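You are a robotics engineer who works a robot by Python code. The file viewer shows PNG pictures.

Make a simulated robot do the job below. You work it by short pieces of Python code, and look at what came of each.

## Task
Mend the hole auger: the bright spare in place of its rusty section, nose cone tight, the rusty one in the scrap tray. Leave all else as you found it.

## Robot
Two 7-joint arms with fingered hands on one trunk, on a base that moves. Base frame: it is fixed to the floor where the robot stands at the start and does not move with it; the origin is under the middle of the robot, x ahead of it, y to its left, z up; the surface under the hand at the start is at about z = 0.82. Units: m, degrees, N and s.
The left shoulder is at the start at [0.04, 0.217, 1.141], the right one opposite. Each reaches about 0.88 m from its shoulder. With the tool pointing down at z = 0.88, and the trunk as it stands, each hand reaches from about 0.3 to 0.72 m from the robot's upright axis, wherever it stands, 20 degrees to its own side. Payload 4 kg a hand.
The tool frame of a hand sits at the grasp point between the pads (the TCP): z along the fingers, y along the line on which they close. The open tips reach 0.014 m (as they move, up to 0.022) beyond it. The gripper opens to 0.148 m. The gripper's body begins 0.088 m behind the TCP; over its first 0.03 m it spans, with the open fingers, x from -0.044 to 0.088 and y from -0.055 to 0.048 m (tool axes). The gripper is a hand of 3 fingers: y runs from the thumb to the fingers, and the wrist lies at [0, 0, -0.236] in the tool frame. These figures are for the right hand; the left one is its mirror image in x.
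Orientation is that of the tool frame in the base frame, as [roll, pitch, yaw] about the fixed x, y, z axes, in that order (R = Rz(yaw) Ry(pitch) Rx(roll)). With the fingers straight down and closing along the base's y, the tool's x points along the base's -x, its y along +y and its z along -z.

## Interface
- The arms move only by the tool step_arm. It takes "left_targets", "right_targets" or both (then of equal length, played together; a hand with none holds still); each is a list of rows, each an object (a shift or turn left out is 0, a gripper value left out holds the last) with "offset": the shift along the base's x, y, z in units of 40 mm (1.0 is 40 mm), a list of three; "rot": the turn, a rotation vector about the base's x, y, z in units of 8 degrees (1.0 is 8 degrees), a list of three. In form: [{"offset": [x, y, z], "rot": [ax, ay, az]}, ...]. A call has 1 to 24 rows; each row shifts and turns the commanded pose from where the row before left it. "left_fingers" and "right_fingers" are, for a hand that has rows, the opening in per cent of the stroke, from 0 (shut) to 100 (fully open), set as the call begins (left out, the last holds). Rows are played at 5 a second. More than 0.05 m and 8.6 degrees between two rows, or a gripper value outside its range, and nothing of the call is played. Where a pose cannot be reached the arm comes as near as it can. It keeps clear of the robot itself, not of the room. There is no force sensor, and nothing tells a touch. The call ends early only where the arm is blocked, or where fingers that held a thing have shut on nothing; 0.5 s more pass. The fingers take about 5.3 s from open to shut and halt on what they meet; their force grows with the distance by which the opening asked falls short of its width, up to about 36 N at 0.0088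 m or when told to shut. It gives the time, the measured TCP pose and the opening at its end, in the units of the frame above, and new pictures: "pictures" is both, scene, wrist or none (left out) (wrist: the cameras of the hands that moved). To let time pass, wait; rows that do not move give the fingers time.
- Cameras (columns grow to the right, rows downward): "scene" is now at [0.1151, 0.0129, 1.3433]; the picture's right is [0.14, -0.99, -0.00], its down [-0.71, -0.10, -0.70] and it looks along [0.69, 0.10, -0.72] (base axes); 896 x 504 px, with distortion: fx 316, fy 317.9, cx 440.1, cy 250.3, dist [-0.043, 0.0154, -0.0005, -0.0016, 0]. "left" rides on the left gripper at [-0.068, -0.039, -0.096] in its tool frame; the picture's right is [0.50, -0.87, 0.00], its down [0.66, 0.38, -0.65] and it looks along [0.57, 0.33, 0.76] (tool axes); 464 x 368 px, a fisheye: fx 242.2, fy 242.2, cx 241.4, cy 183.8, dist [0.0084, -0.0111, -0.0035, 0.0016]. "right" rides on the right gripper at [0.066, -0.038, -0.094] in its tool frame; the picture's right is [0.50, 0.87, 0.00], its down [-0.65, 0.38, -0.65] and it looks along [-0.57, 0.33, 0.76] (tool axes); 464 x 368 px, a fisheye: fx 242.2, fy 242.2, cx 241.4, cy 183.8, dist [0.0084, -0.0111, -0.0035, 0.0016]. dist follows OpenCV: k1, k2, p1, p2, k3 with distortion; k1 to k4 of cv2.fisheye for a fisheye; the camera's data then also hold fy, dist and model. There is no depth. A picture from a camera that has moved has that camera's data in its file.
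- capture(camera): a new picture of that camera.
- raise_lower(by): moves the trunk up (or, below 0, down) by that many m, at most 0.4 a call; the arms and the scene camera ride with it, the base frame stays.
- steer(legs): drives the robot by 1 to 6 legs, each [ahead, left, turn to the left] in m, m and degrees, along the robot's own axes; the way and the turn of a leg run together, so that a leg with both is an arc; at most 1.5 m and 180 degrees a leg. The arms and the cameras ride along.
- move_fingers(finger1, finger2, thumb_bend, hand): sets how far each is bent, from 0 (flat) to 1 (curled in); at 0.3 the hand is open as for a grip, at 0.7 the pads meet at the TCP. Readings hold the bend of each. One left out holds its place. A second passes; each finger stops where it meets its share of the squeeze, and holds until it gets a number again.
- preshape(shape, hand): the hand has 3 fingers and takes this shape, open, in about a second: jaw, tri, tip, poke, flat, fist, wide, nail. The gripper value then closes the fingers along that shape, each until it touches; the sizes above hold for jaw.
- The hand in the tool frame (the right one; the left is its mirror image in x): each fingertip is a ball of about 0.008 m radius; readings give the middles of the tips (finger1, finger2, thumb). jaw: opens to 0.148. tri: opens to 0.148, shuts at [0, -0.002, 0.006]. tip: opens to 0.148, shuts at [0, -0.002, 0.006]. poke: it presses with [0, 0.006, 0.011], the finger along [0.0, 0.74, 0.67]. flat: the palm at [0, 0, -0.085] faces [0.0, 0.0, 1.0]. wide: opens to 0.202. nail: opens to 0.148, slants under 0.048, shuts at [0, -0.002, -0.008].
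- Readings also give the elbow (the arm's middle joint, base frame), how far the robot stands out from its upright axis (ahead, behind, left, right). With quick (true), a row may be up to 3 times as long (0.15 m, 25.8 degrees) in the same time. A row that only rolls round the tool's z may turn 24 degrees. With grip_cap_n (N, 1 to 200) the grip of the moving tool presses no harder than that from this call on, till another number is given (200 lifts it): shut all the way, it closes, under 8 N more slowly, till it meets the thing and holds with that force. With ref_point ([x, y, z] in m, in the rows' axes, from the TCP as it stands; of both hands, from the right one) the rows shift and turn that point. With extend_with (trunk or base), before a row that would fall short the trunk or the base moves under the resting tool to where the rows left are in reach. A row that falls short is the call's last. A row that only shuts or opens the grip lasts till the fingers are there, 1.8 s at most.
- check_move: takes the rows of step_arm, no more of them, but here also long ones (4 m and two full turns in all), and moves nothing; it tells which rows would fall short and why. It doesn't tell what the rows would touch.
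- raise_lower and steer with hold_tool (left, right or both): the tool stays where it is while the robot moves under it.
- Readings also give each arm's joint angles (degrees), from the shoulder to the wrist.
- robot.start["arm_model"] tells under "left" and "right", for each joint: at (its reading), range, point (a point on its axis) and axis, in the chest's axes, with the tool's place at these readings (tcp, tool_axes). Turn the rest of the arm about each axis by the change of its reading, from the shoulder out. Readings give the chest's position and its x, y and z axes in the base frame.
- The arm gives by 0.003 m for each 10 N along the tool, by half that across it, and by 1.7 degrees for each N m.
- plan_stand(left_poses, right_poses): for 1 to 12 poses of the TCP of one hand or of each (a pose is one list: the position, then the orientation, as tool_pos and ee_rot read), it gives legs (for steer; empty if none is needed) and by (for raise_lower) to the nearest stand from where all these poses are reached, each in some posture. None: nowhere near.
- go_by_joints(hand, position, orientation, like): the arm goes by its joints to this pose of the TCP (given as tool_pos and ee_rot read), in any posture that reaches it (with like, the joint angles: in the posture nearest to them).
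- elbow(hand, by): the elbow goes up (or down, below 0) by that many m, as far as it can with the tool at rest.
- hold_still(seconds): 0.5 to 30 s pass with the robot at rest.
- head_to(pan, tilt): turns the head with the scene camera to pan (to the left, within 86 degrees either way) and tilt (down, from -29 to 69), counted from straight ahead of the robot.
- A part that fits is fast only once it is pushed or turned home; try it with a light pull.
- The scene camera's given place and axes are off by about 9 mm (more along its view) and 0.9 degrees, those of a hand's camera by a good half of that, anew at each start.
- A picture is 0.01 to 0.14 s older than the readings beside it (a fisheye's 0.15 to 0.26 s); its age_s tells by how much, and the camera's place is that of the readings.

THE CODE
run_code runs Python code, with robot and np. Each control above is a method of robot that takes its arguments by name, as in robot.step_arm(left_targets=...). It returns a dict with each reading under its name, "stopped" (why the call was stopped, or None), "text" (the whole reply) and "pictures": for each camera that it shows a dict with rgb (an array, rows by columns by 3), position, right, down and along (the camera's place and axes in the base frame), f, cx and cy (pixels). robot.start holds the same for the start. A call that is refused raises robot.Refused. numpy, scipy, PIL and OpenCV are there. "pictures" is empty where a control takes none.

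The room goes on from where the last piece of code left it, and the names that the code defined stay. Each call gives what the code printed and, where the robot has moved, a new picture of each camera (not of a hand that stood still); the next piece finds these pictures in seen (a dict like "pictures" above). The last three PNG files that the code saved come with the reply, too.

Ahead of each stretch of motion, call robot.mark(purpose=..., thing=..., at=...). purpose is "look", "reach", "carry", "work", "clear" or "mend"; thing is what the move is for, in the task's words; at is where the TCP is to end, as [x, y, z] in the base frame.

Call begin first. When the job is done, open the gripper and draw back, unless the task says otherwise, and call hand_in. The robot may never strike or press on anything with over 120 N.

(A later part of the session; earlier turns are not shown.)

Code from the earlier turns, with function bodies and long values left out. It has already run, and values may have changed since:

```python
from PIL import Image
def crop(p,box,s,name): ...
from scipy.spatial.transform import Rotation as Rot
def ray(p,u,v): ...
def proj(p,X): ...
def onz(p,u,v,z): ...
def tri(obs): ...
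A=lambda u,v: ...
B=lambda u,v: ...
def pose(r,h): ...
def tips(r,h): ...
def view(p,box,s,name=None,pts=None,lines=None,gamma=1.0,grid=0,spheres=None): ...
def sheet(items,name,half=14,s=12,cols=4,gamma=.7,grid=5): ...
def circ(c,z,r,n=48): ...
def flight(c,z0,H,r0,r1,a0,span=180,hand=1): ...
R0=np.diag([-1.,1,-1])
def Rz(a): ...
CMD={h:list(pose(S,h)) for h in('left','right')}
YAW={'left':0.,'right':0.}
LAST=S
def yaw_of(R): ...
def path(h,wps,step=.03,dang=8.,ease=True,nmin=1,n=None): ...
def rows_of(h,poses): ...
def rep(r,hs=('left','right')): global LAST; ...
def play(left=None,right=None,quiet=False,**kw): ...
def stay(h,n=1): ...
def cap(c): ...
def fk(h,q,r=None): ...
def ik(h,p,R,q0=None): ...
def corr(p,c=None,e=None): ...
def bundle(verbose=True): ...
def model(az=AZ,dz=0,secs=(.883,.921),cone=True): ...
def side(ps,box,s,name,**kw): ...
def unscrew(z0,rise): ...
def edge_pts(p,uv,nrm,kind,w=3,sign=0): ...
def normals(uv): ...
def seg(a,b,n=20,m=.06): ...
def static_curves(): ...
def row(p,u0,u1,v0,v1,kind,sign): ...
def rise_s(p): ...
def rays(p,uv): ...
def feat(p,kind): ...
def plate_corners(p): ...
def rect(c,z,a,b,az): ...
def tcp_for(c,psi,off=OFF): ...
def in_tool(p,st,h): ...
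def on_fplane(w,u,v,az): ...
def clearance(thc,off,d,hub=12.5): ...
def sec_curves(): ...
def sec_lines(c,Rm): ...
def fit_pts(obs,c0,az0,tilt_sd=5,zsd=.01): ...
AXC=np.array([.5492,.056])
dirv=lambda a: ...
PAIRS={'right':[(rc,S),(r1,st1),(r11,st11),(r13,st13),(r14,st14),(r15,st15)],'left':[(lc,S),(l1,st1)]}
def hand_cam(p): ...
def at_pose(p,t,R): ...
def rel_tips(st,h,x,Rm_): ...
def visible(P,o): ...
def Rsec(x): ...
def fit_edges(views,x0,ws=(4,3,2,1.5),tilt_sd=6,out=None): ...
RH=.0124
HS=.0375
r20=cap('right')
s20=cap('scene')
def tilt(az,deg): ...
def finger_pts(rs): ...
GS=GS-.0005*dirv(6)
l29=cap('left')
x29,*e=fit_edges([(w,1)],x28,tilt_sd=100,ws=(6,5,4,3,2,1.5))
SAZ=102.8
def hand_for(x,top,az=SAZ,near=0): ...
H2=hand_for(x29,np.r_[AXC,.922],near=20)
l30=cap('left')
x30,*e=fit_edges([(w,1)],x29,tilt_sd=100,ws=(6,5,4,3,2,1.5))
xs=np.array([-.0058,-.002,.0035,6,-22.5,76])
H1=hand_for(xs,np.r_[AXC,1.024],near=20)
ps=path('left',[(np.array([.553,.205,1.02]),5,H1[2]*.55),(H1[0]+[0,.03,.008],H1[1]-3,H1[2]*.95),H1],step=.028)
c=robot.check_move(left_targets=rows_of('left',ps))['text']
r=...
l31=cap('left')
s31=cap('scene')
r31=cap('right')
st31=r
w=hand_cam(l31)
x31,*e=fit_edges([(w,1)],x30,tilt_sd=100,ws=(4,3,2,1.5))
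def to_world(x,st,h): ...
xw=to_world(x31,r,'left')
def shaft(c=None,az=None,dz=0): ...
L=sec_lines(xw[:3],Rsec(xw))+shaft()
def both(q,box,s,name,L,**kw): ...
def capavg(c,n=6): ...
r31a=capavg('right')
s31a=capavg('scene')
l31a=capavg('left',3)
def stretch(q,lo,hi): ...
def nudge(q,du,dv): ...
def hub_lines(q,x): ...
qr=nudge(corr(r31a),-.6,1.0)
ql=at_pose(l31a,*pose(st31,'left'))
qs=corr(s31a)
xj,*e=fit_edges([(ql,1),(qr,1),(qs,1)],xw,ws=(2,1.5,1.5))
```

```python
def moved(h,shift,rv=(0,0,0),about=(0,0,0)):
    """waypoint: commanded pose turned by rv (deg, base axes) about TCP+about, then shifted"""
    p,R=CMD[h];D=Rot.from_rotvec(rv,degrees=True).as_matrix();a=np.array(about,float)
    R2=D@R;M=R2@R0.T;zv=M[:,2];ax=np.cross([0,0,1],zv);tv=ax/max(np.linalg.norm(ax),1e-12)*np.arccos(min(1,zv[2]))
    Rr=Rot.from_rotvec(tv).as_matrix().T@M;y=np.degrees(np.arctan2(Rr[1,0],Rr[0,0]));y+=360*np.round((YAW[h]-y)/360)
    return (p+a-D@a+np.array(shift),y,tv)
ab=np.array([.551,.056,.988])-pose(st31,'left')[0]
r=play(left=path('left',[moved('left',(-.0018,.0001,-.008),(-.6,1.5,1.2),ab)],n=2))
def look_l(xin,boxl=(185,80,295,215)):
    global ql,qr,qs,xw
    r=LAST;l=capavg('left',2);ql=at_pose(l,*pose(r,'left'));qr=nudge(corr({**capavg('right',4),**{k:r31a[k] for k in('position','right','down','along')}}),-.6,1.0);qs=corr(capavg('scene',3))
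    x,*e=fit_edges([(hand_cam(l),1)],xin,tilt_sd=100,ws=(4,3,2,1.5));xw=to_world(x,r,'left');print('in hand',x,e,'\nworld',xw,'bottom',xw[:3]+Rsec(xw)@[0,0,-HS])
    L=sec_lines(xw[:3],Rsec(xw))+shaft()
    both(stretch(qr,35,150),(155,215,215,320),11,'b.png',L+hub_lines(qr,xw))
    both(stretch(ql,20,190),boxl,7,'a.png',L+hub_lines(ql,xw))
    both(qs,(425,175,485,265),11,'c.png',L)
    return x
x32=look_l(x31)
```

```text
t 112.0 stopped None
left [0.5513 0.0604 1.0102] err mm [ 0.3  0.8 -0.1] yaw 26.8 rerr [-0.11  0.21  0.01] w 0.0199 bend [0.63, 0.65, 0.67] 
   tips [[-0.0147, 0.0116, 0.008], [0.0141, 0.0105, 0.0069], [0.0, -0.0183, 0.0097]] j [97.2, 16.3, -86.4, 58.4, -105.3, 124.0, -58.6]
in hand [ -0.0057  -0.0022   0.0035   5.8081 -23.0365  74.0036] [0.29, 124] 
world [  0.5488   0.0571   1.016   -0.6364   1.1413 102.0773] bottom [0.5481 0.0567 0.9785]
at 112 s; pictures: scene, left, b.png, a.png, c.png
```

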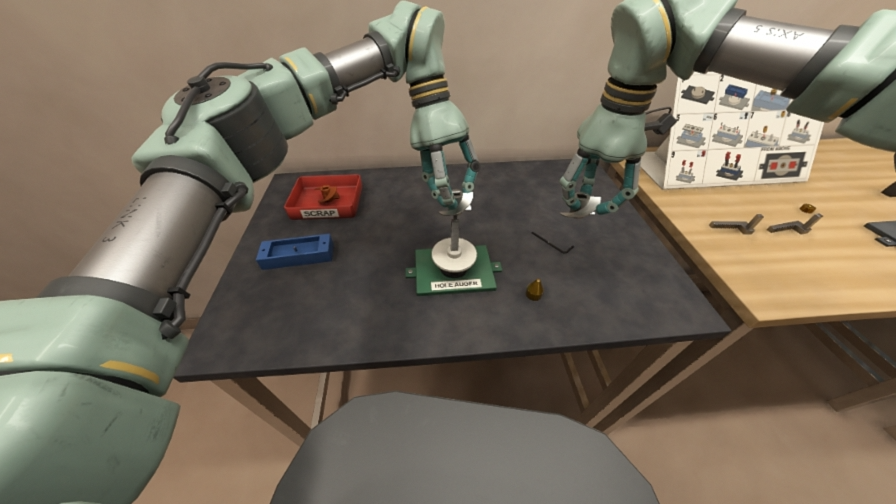

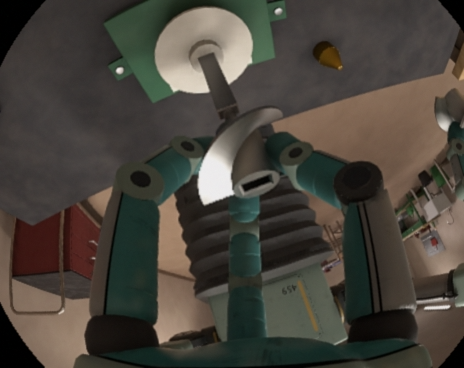

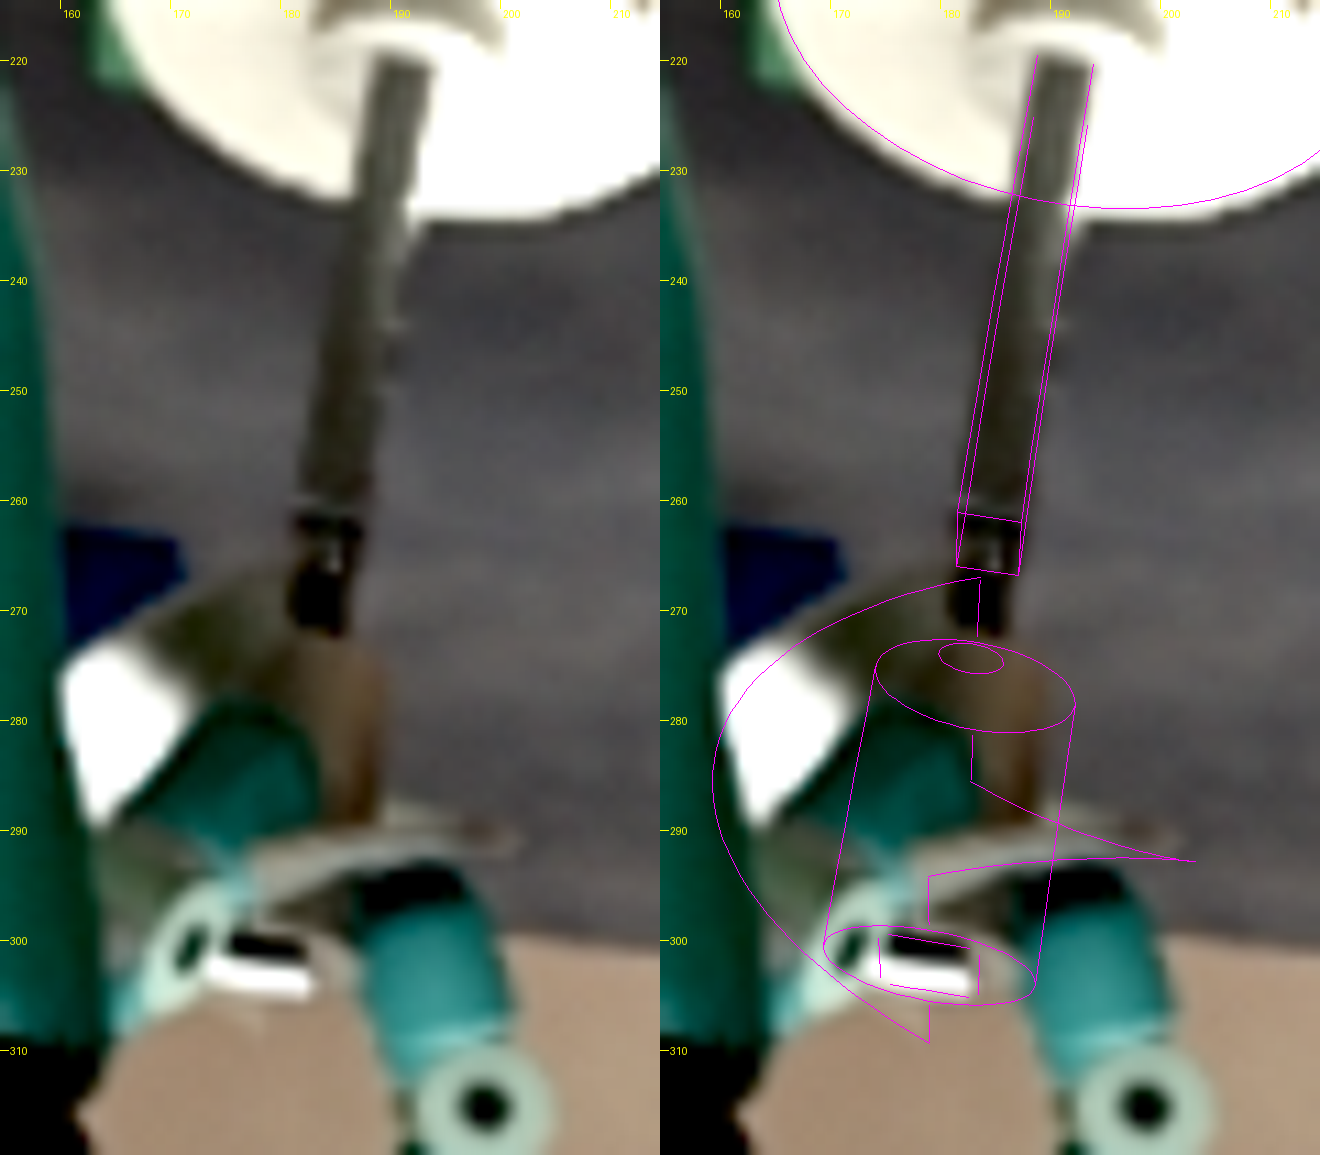

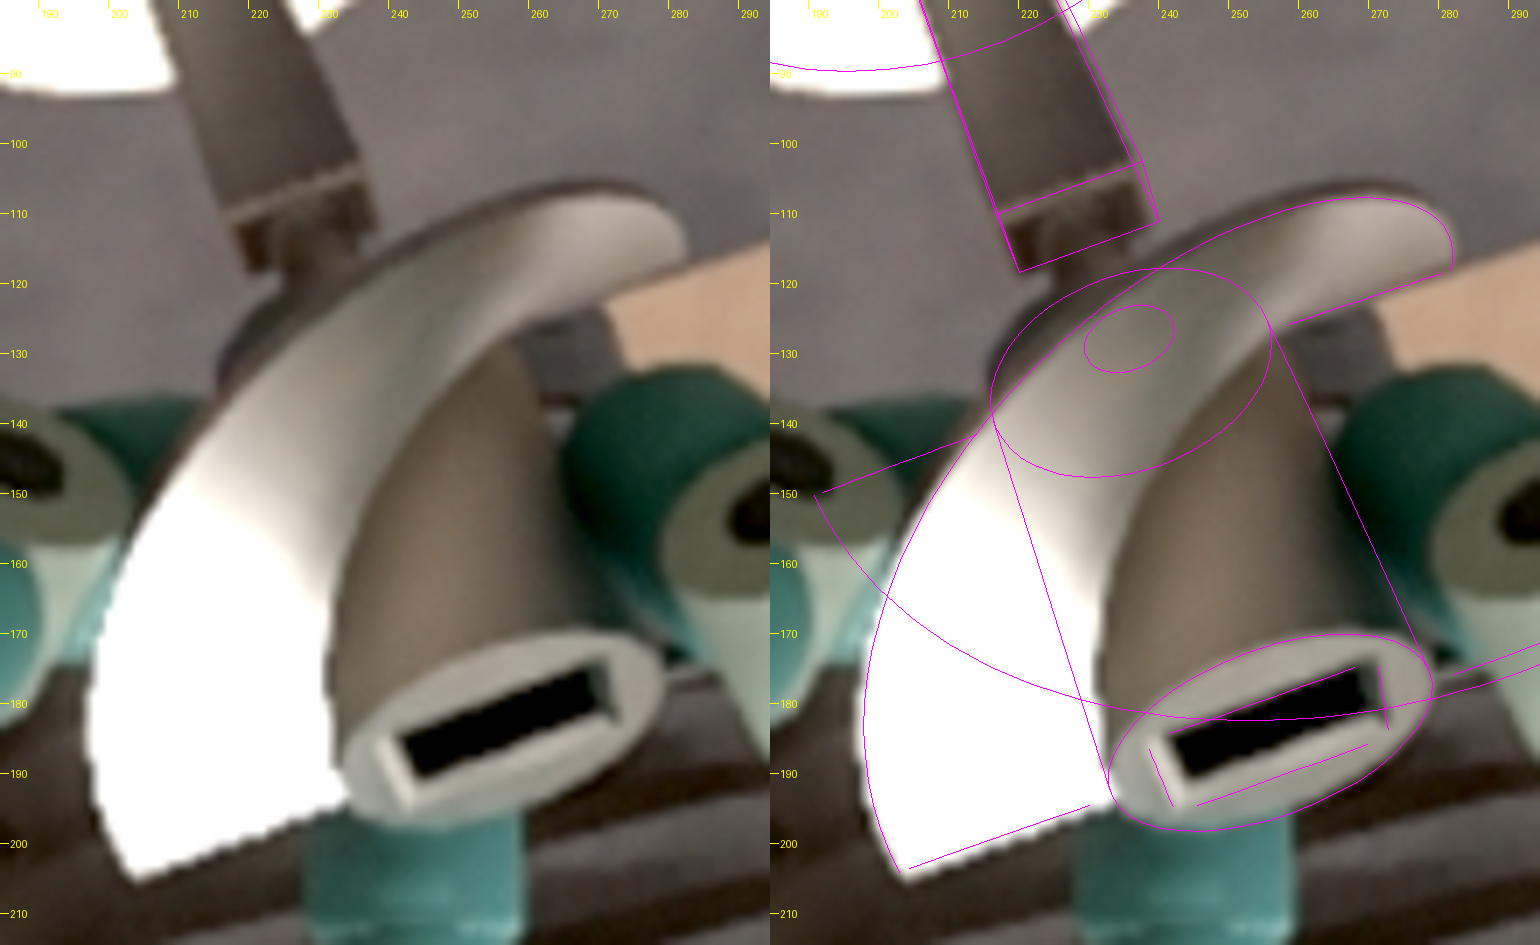

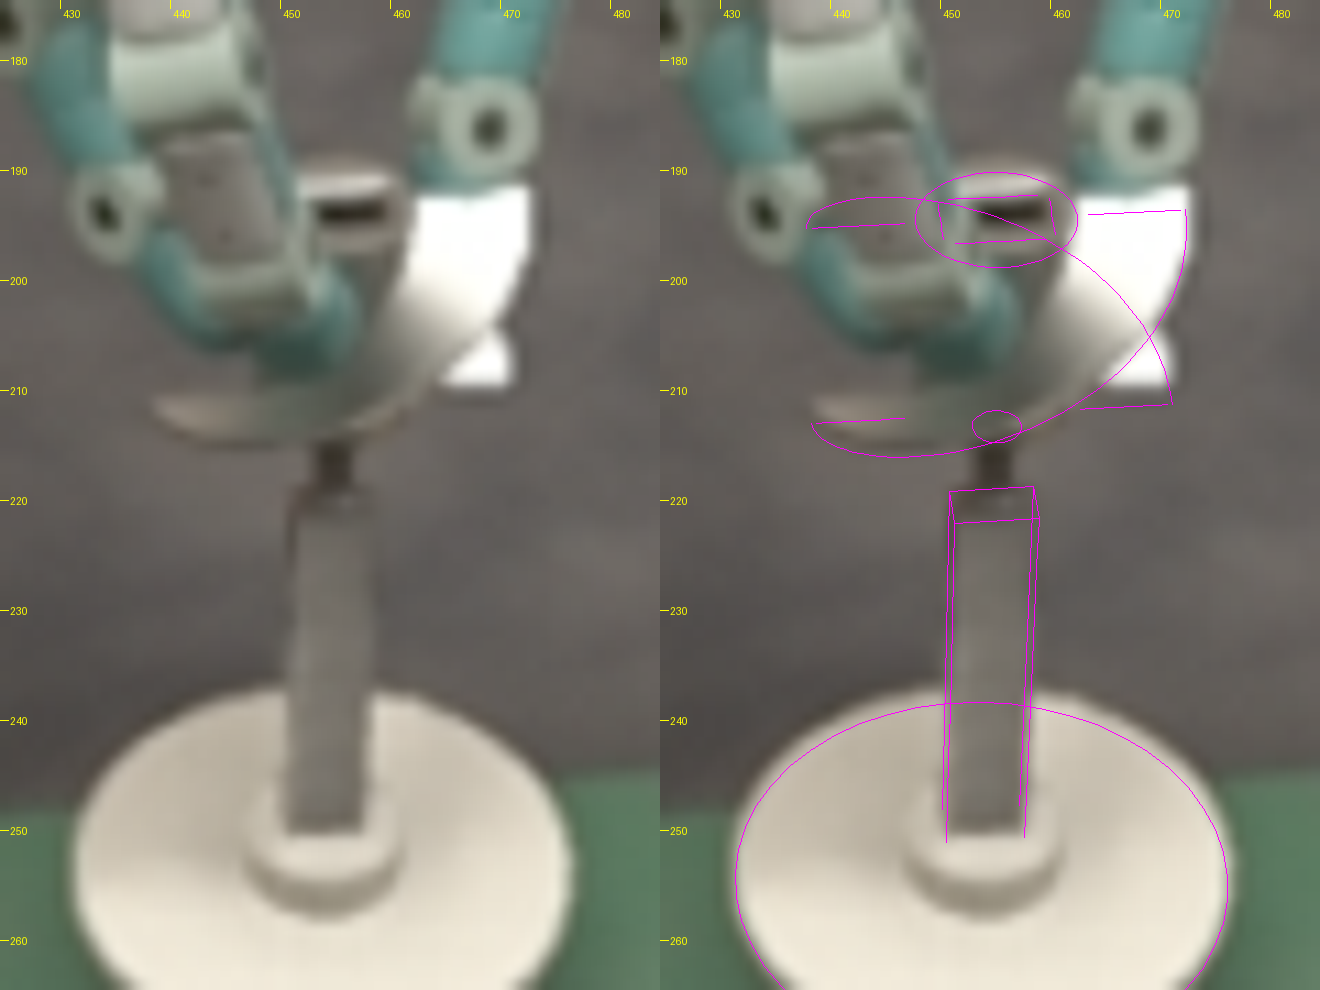

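```python
r=play(left=path('left',[moved('left',(-.0002,0,-.012))],n=4))
x33=look_l(x32)
```

```text
t 113.4 stopped None
left [0.5512 0.0588 0.9986] err mm [ 0.4 -0.8  0.3] yaw 26.8 rerr [ 0.02  0.16 -0.03] w 0.0199 bend [0.63, 0.65, 0.67] 
   tips [[-0.0147, 0.0116, 0.008], [0.0141, 0.0105, 0.0069], [0.0, -0.0183, 0.0097]] j [95.9, 16.6, -86.1, 59.4, -105.5, 122.6, -57.6]
in hand [ -0.0058  -0.0023   0.0034   6.0387 -23.287   75.1828] [0.31, 118] 
world [  0.5486   0.0553   1.0043  -0.1913   0.9776 103.1807] bottom [0.548  0.0552 0.9668]
at 113 s; pictures: scene, left, b.png, a.png, c.png
```

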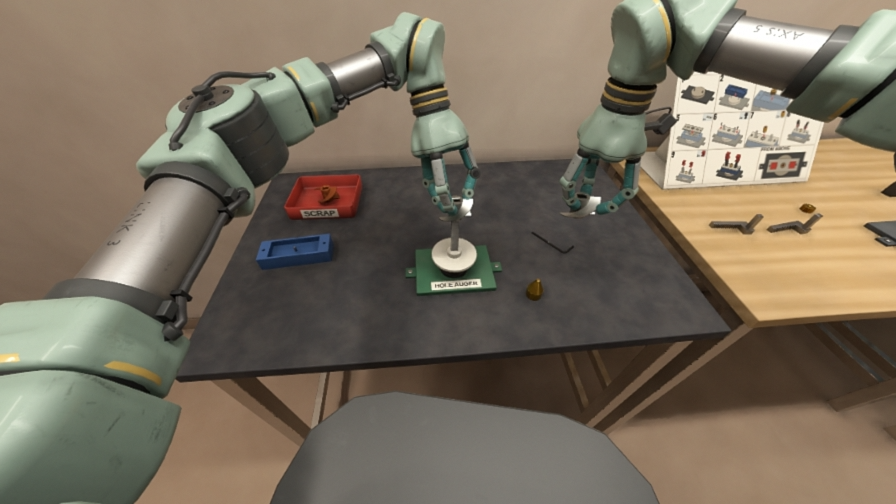

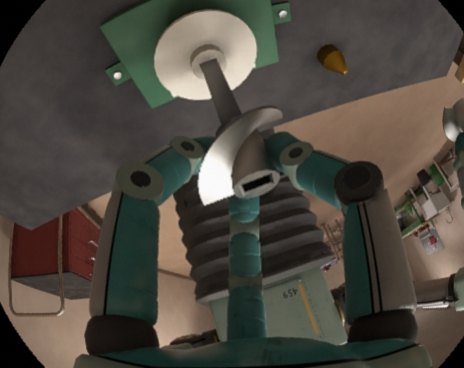

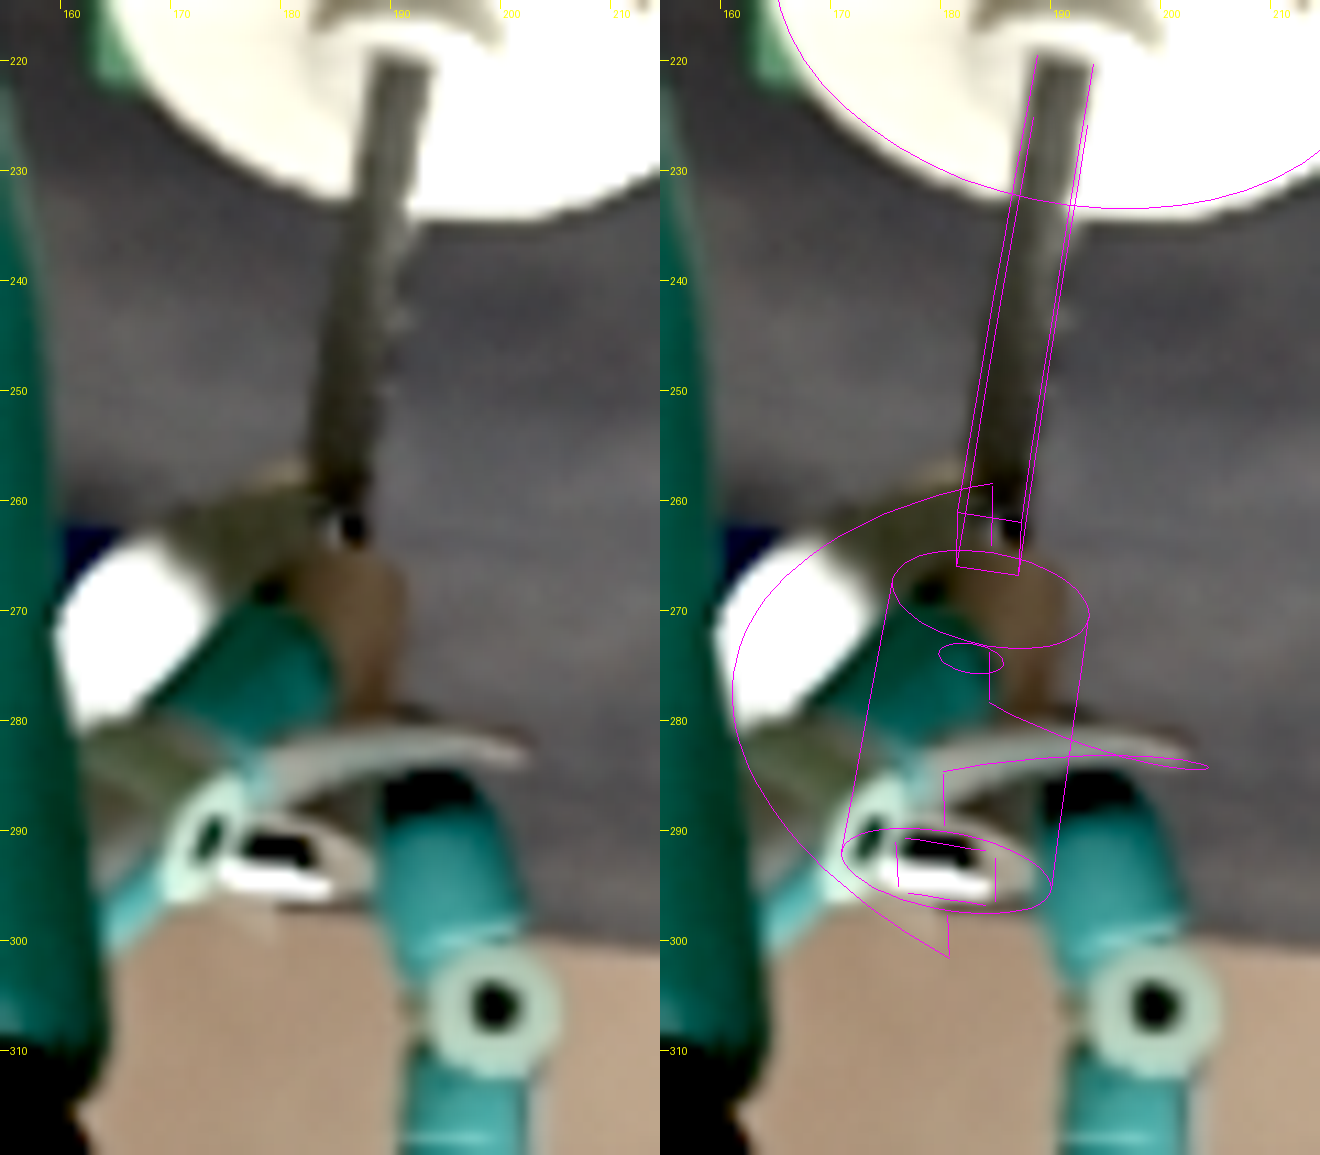

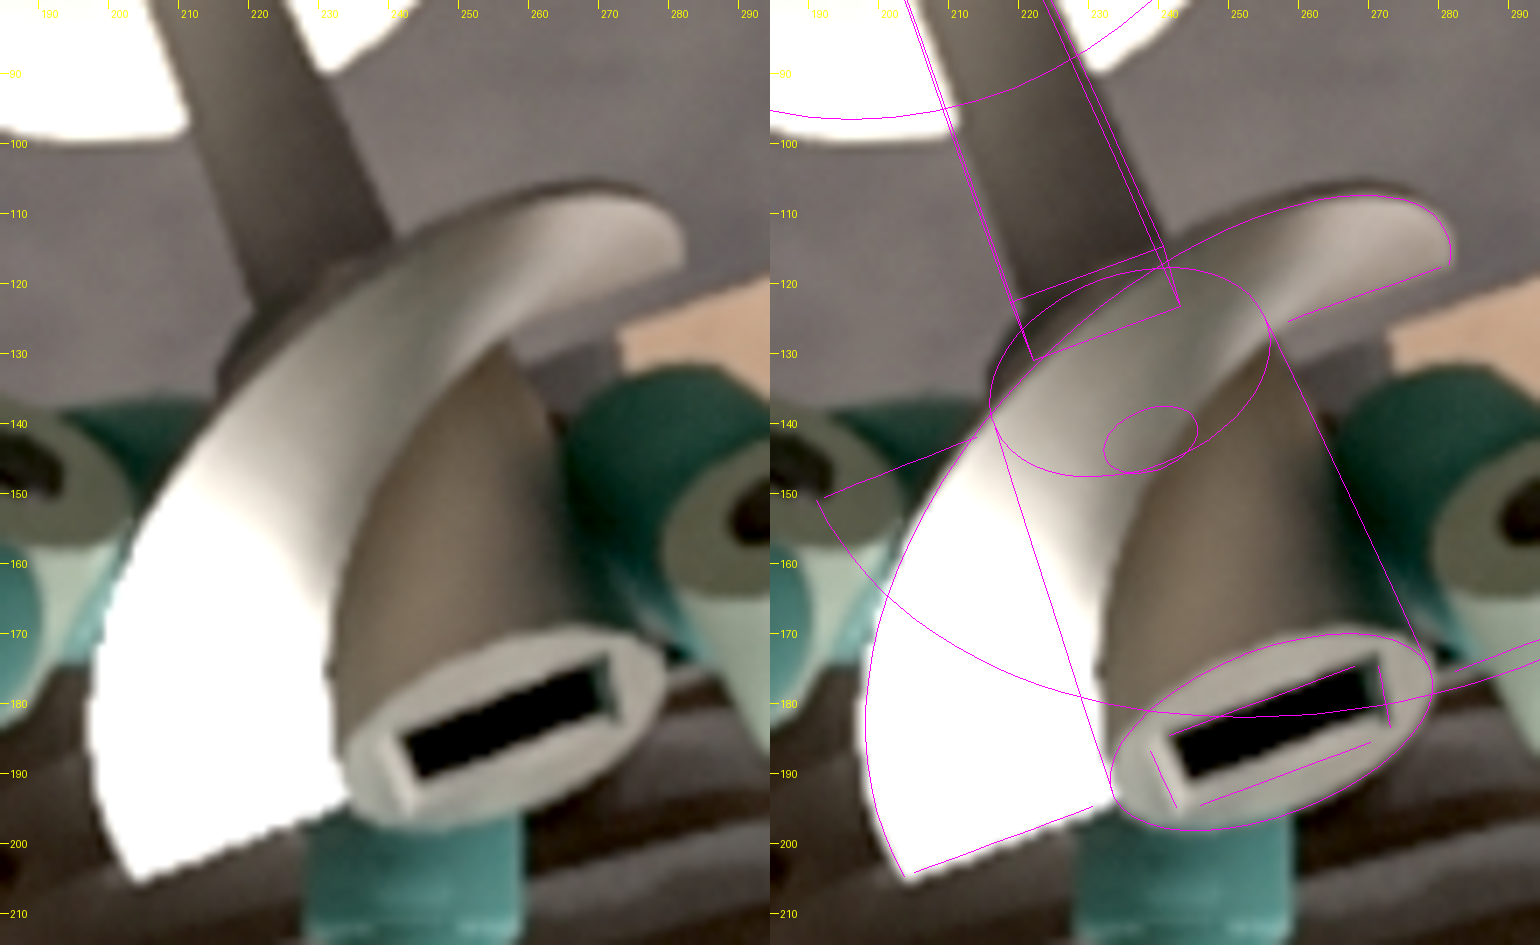

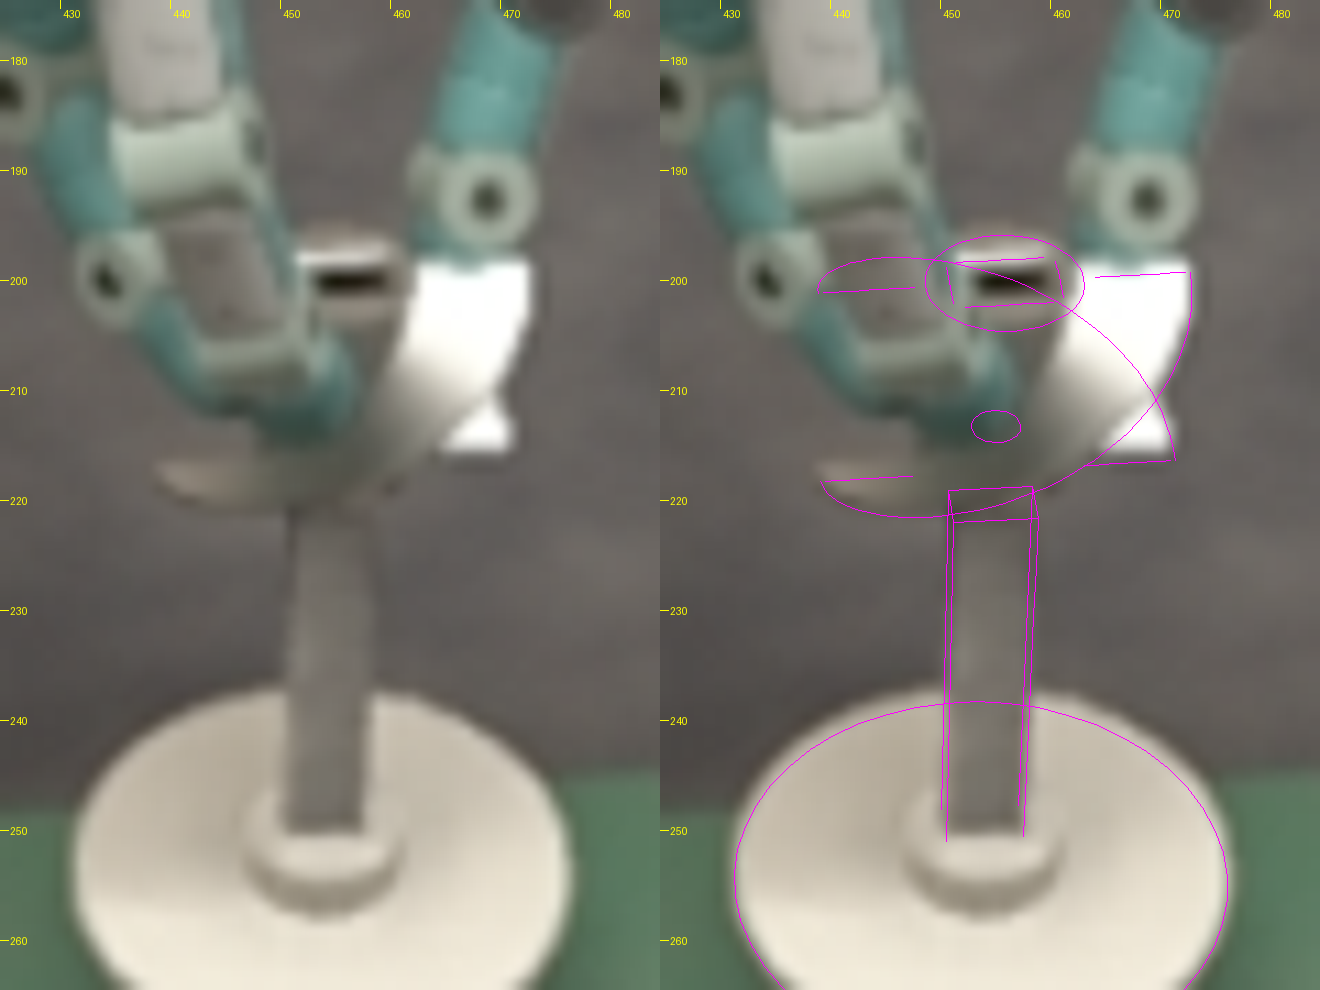

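```python
r=play(left=path('left',[moved('left',(0,0,-.016))],n=4))
if r['left_tool_pos'][2]-CMD['left'][0][2]<.0022:
    r=play(left=path('left',[moved('left',(0,0,-.034))],n=5))
    if r['left_tool_pos'][2]-CMD['left'][0][2]<.003:
        r=play(left=path('left',[moved('left',(0,0,-.033))],step=.0066))
x34=look_l(x33,(190,70,305,250))
```

```text
t 114.7 stopped None
left [0.5507 0.0591 0.9829] err mm [-0.1 -0.5  0.6] yaw 26.7 rerr [-0.06  0.12 -0.09] w 0.0199 bend [0.63, 0.65, 0.67] 
   tips [[-0.0147, 0.0116, 0.008], [0.0134, 0.0099, 0.0064], [0.0, -0.0183, 0.0097]] j [94.2, 16.9, -86.0, 60.2, -105.6, 120.9, -56.8]
t 116.2 stopped None
left [0.5496 0.0585 0.9485] err mm [-1.2 -1.1  0.2] yaw 26.7 rerr [-0.15  0.08 -0.05] w 0.0195 bend [0.62, 0.65, 0.68] 
   tips [[-0.0231, 0.0071, 0.0045], [0.0165, 0.0047, 0.0058], [0.0006, -0.0174, 0.0094]] j [90.8, 17.3, -85.8, 61.2, -106.0, 117.3, -55.4]
t 118.0 stopped None
left [0.5504 0.0578 0.9166] err mm [-0.4 -1.8  1.3] yaw 26.6 rerr [-0.35  0.08 -0.07] w 0.0175 bend [0.62, 0.65, 0.68] 
   tips [[-0.0247, 0.0033, 0.0064], [0.0197, 0.0011, 0.006], [0.0006, -0.0174, 0.0094]] j [87.5, 17.3, -85.9, 61.4, -106.4, 114.0, -54.7]
in hand [ -0.0057  -0.0005   0.0051   5.9564 -22.8788  75.0109] [0.26, 106] 
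world [  0.5476   0.0565   0.9236  -0.826    1.2249 102.9656] bottom [0.5468 0.0559 0.8861]
at 118 s; pictures: scene, left, b.png, a.png, c.png
```

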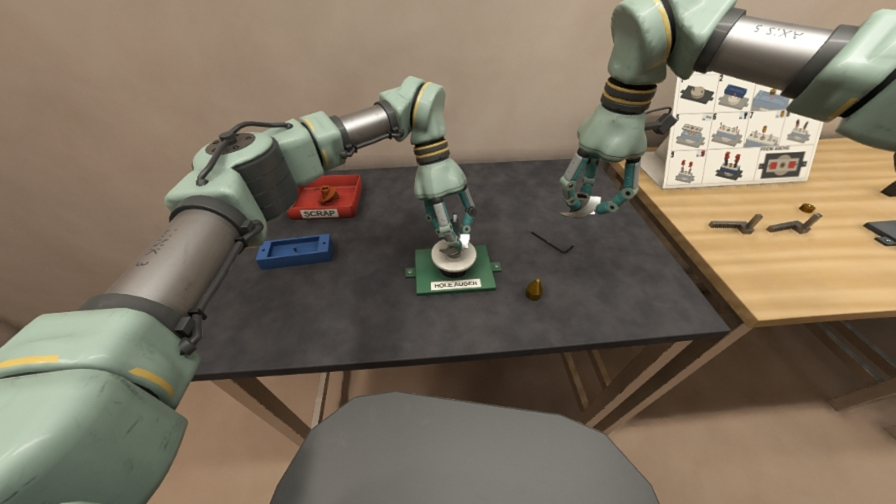

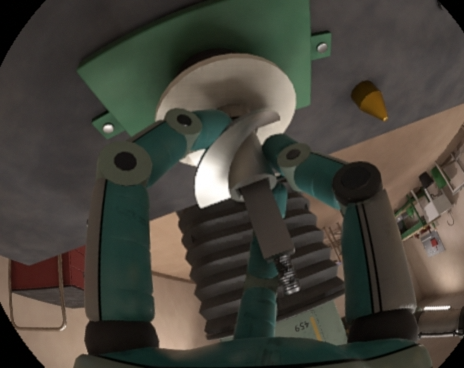

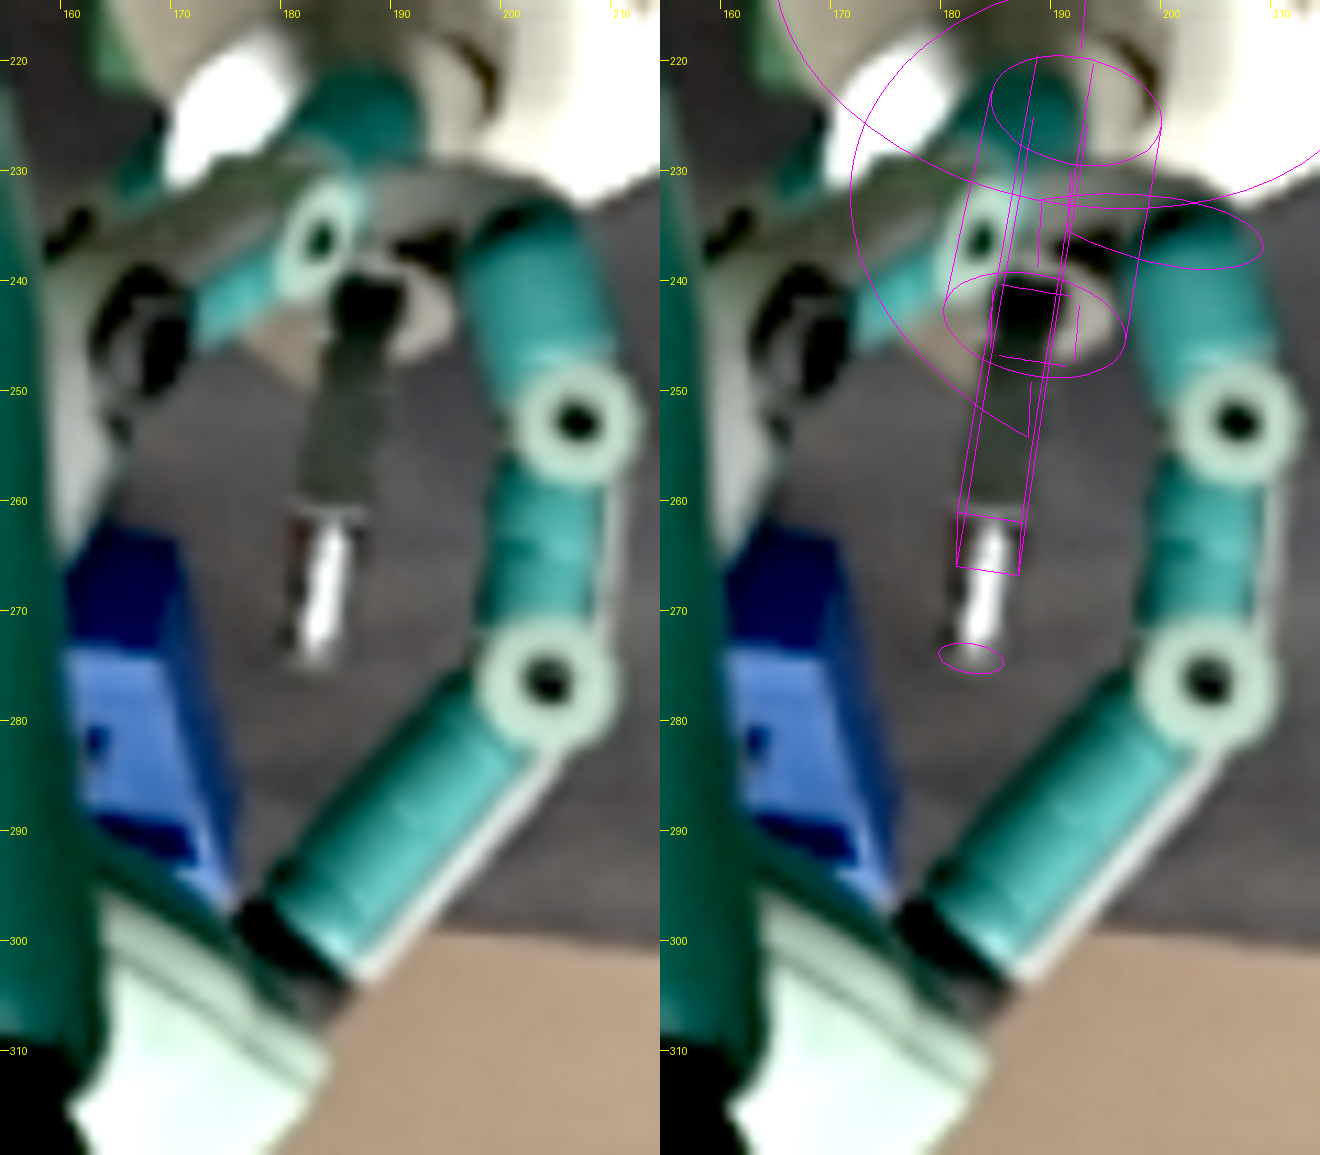

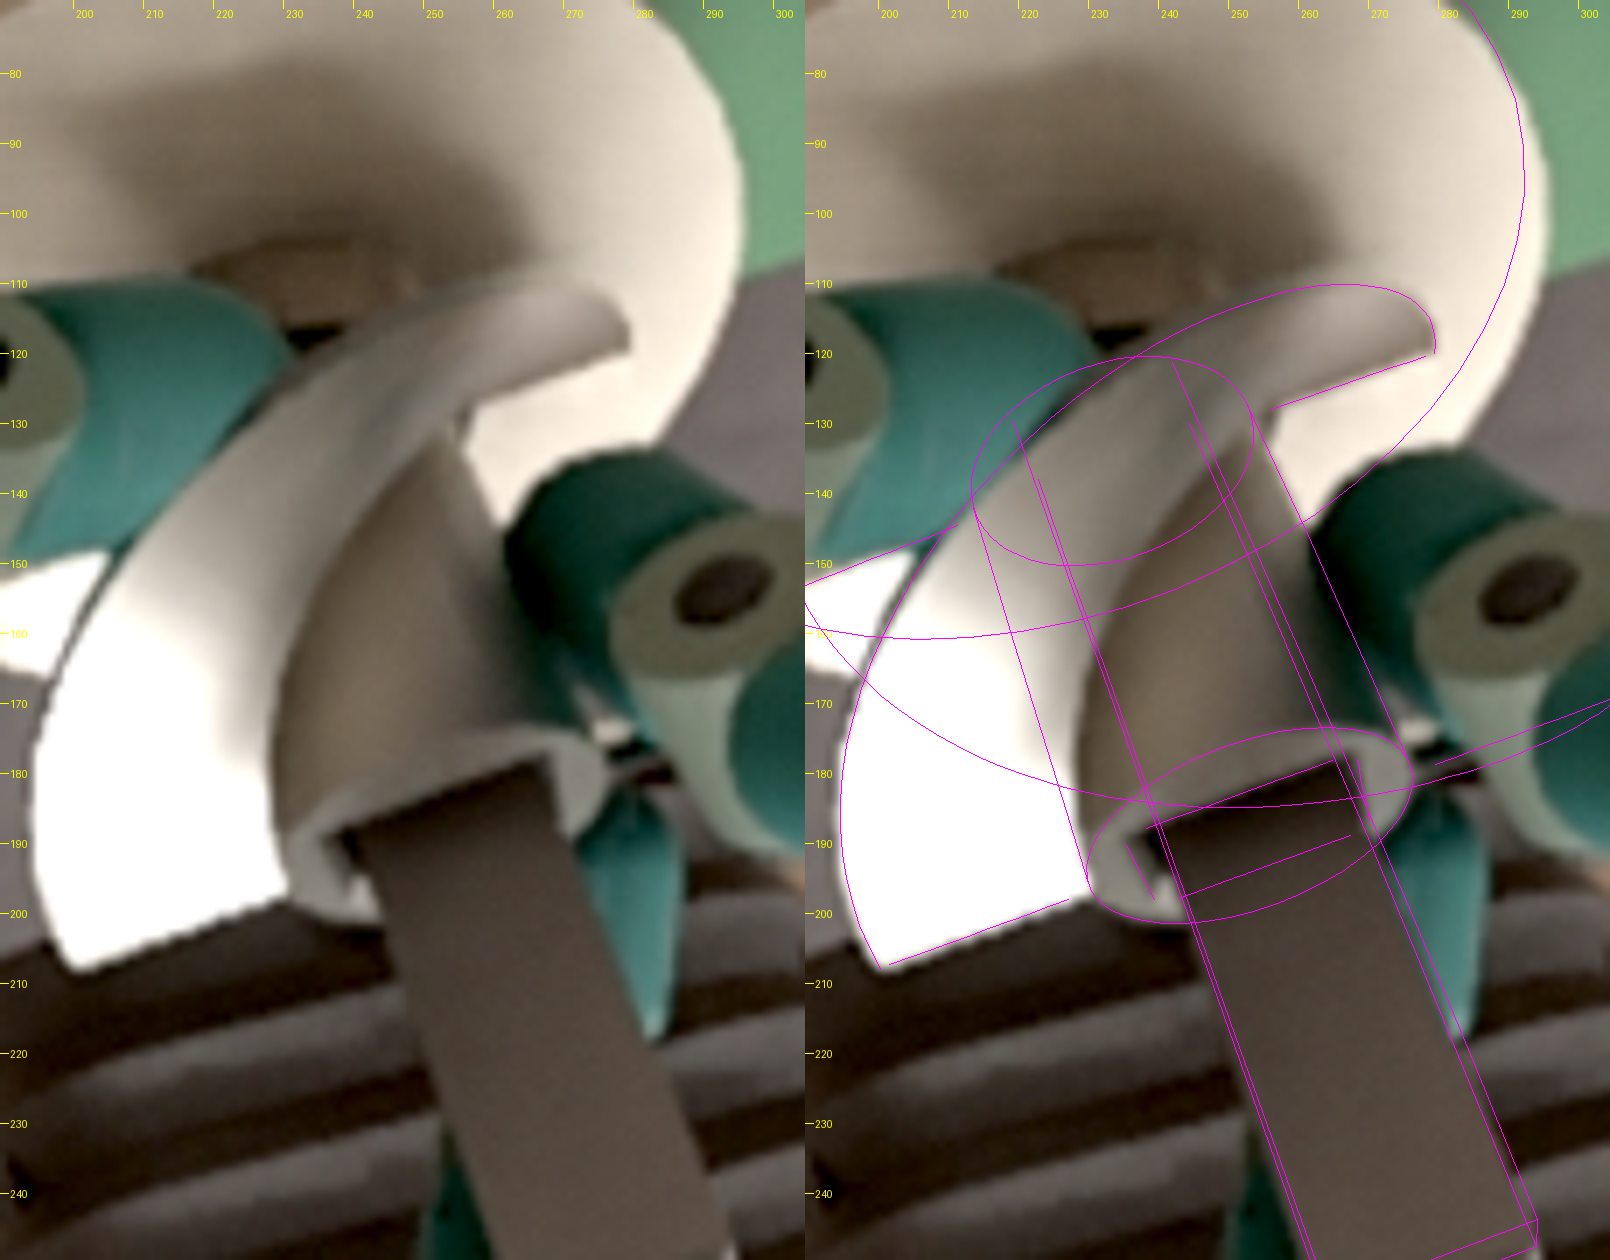

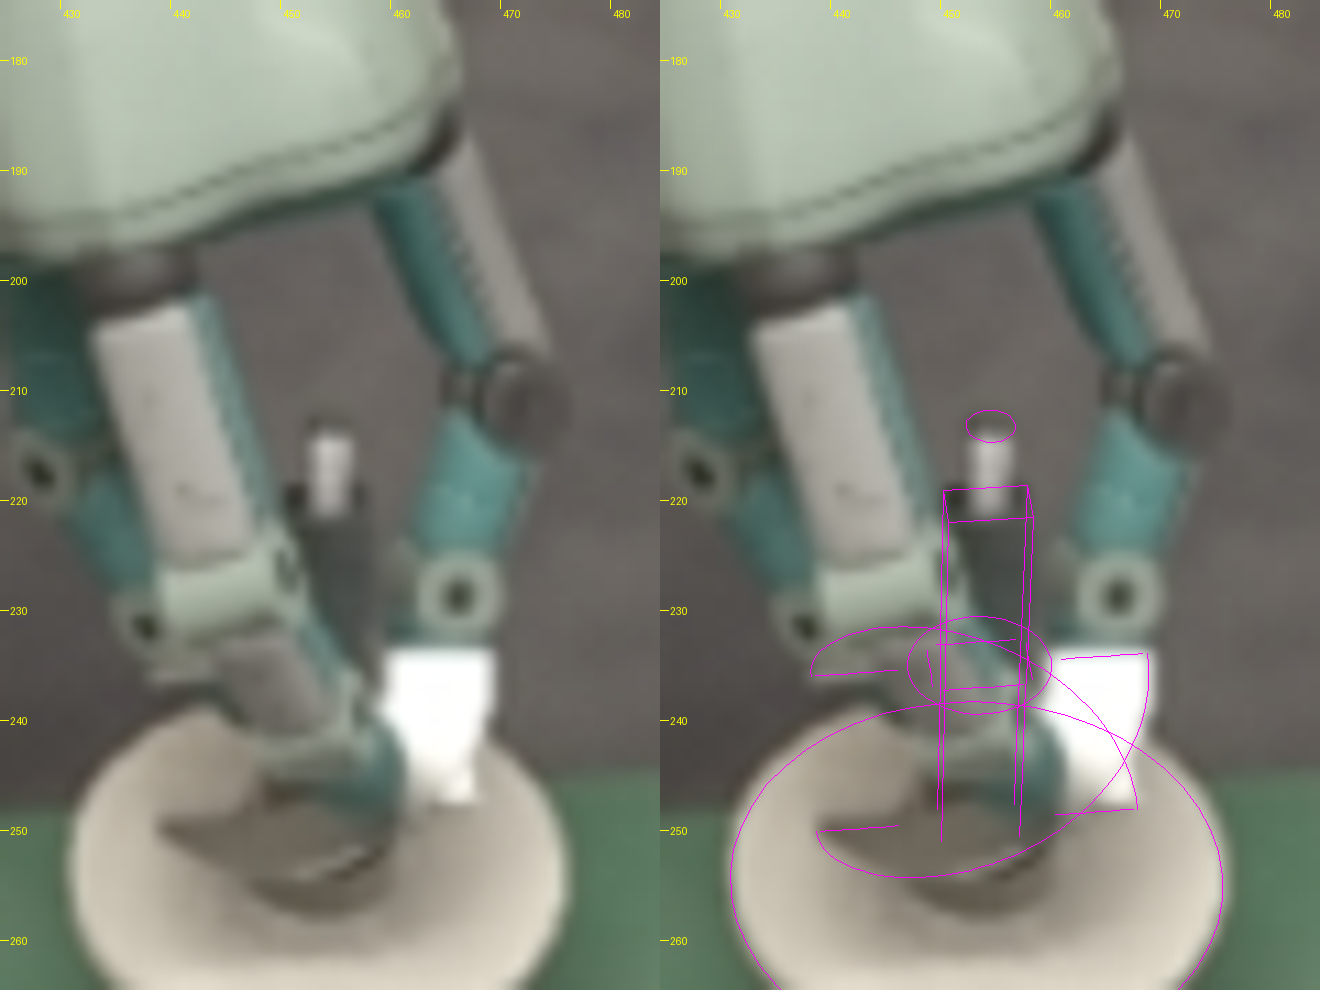

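```python
wp=moved('left',(0,0,-.0025))
robot.mark(purpose='work',thing='bright spare',at=[float(v) for v in wp[0]])
r=play(left=path('left',[wp],n=1))
robot.mark(purpose='clear',thing='bright spare',at=[.53,.27,1.025])
r=play(left=stay('left'),left_fingers=58)
l35=capavg('left',2);r35=capavg('right',3);s35=capavg('scene',3);st35=r
x35,*e=fit_edges([(hand_cam(l35),1)],x34,tilt_sd=100,ws=(4,3,2,1.5));print(x35,e,to_world(x35,r,'left'));rel_tips(r,'left',x35,Rsec(x35))
side((r20,r35),(155,200,225,285),11,'b.png');side((s20,s35),(425,200,490,275),12,'c.png')
view(l35,(140,60,360,260),5,'a.png',gamma=.7)
```

```text
t 118.9 stopped None
left [0.5497 0.0597 0.9137] err mm [-1.1  0.1  0.9] yaw 26.8 rerr [-0.31 -0.01  0.13] w 0.0212 bend [0.65, 0.66, 0.67] 
   tips [[-0.0124, 0.0143, 0.0062], [0.0111, 0.0131, 0.0064], [0.0002, -0.0189, 0.0091]] j [87.3, 17.4, -85.9, 61.4, -106.5, 113.8, -54.6]
t 120.4 stopped None
left [0.5505 0.0604 0.9105] err mm [-0.3  0.8 -2.3] yaw 26.8 rerr [-0.15  0.08  0.05] w 0.0859 bend [0.47, 0.47, 0.47] 
   tips [[-0.0446, 0.0259, 0.0061], [0.0431, 0.0249, 0.0061], [0.0002, -0.0516, 0.0063]] j [87.3, 17.4, -86.1, 61.3, -106.6, 113.7, -54.6]
[ -0.0052   0.0004   0.0031   2.5205 -22.5457  69.2801] [0.37, 65] [ 0.5471  0.0595  0.9154 -3.7317 -0.071  98.0547]
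  r 48.9 theta 39 depth 28.7 flight depth 8.2
  r 45.8 theta 101 depth -5.0 flight depth 21.4
  r 52.5 theta 158 depth 8.4 flight depth 33.3
at 120 s; pictures: scene, left, b.png, c.png, a.png
```

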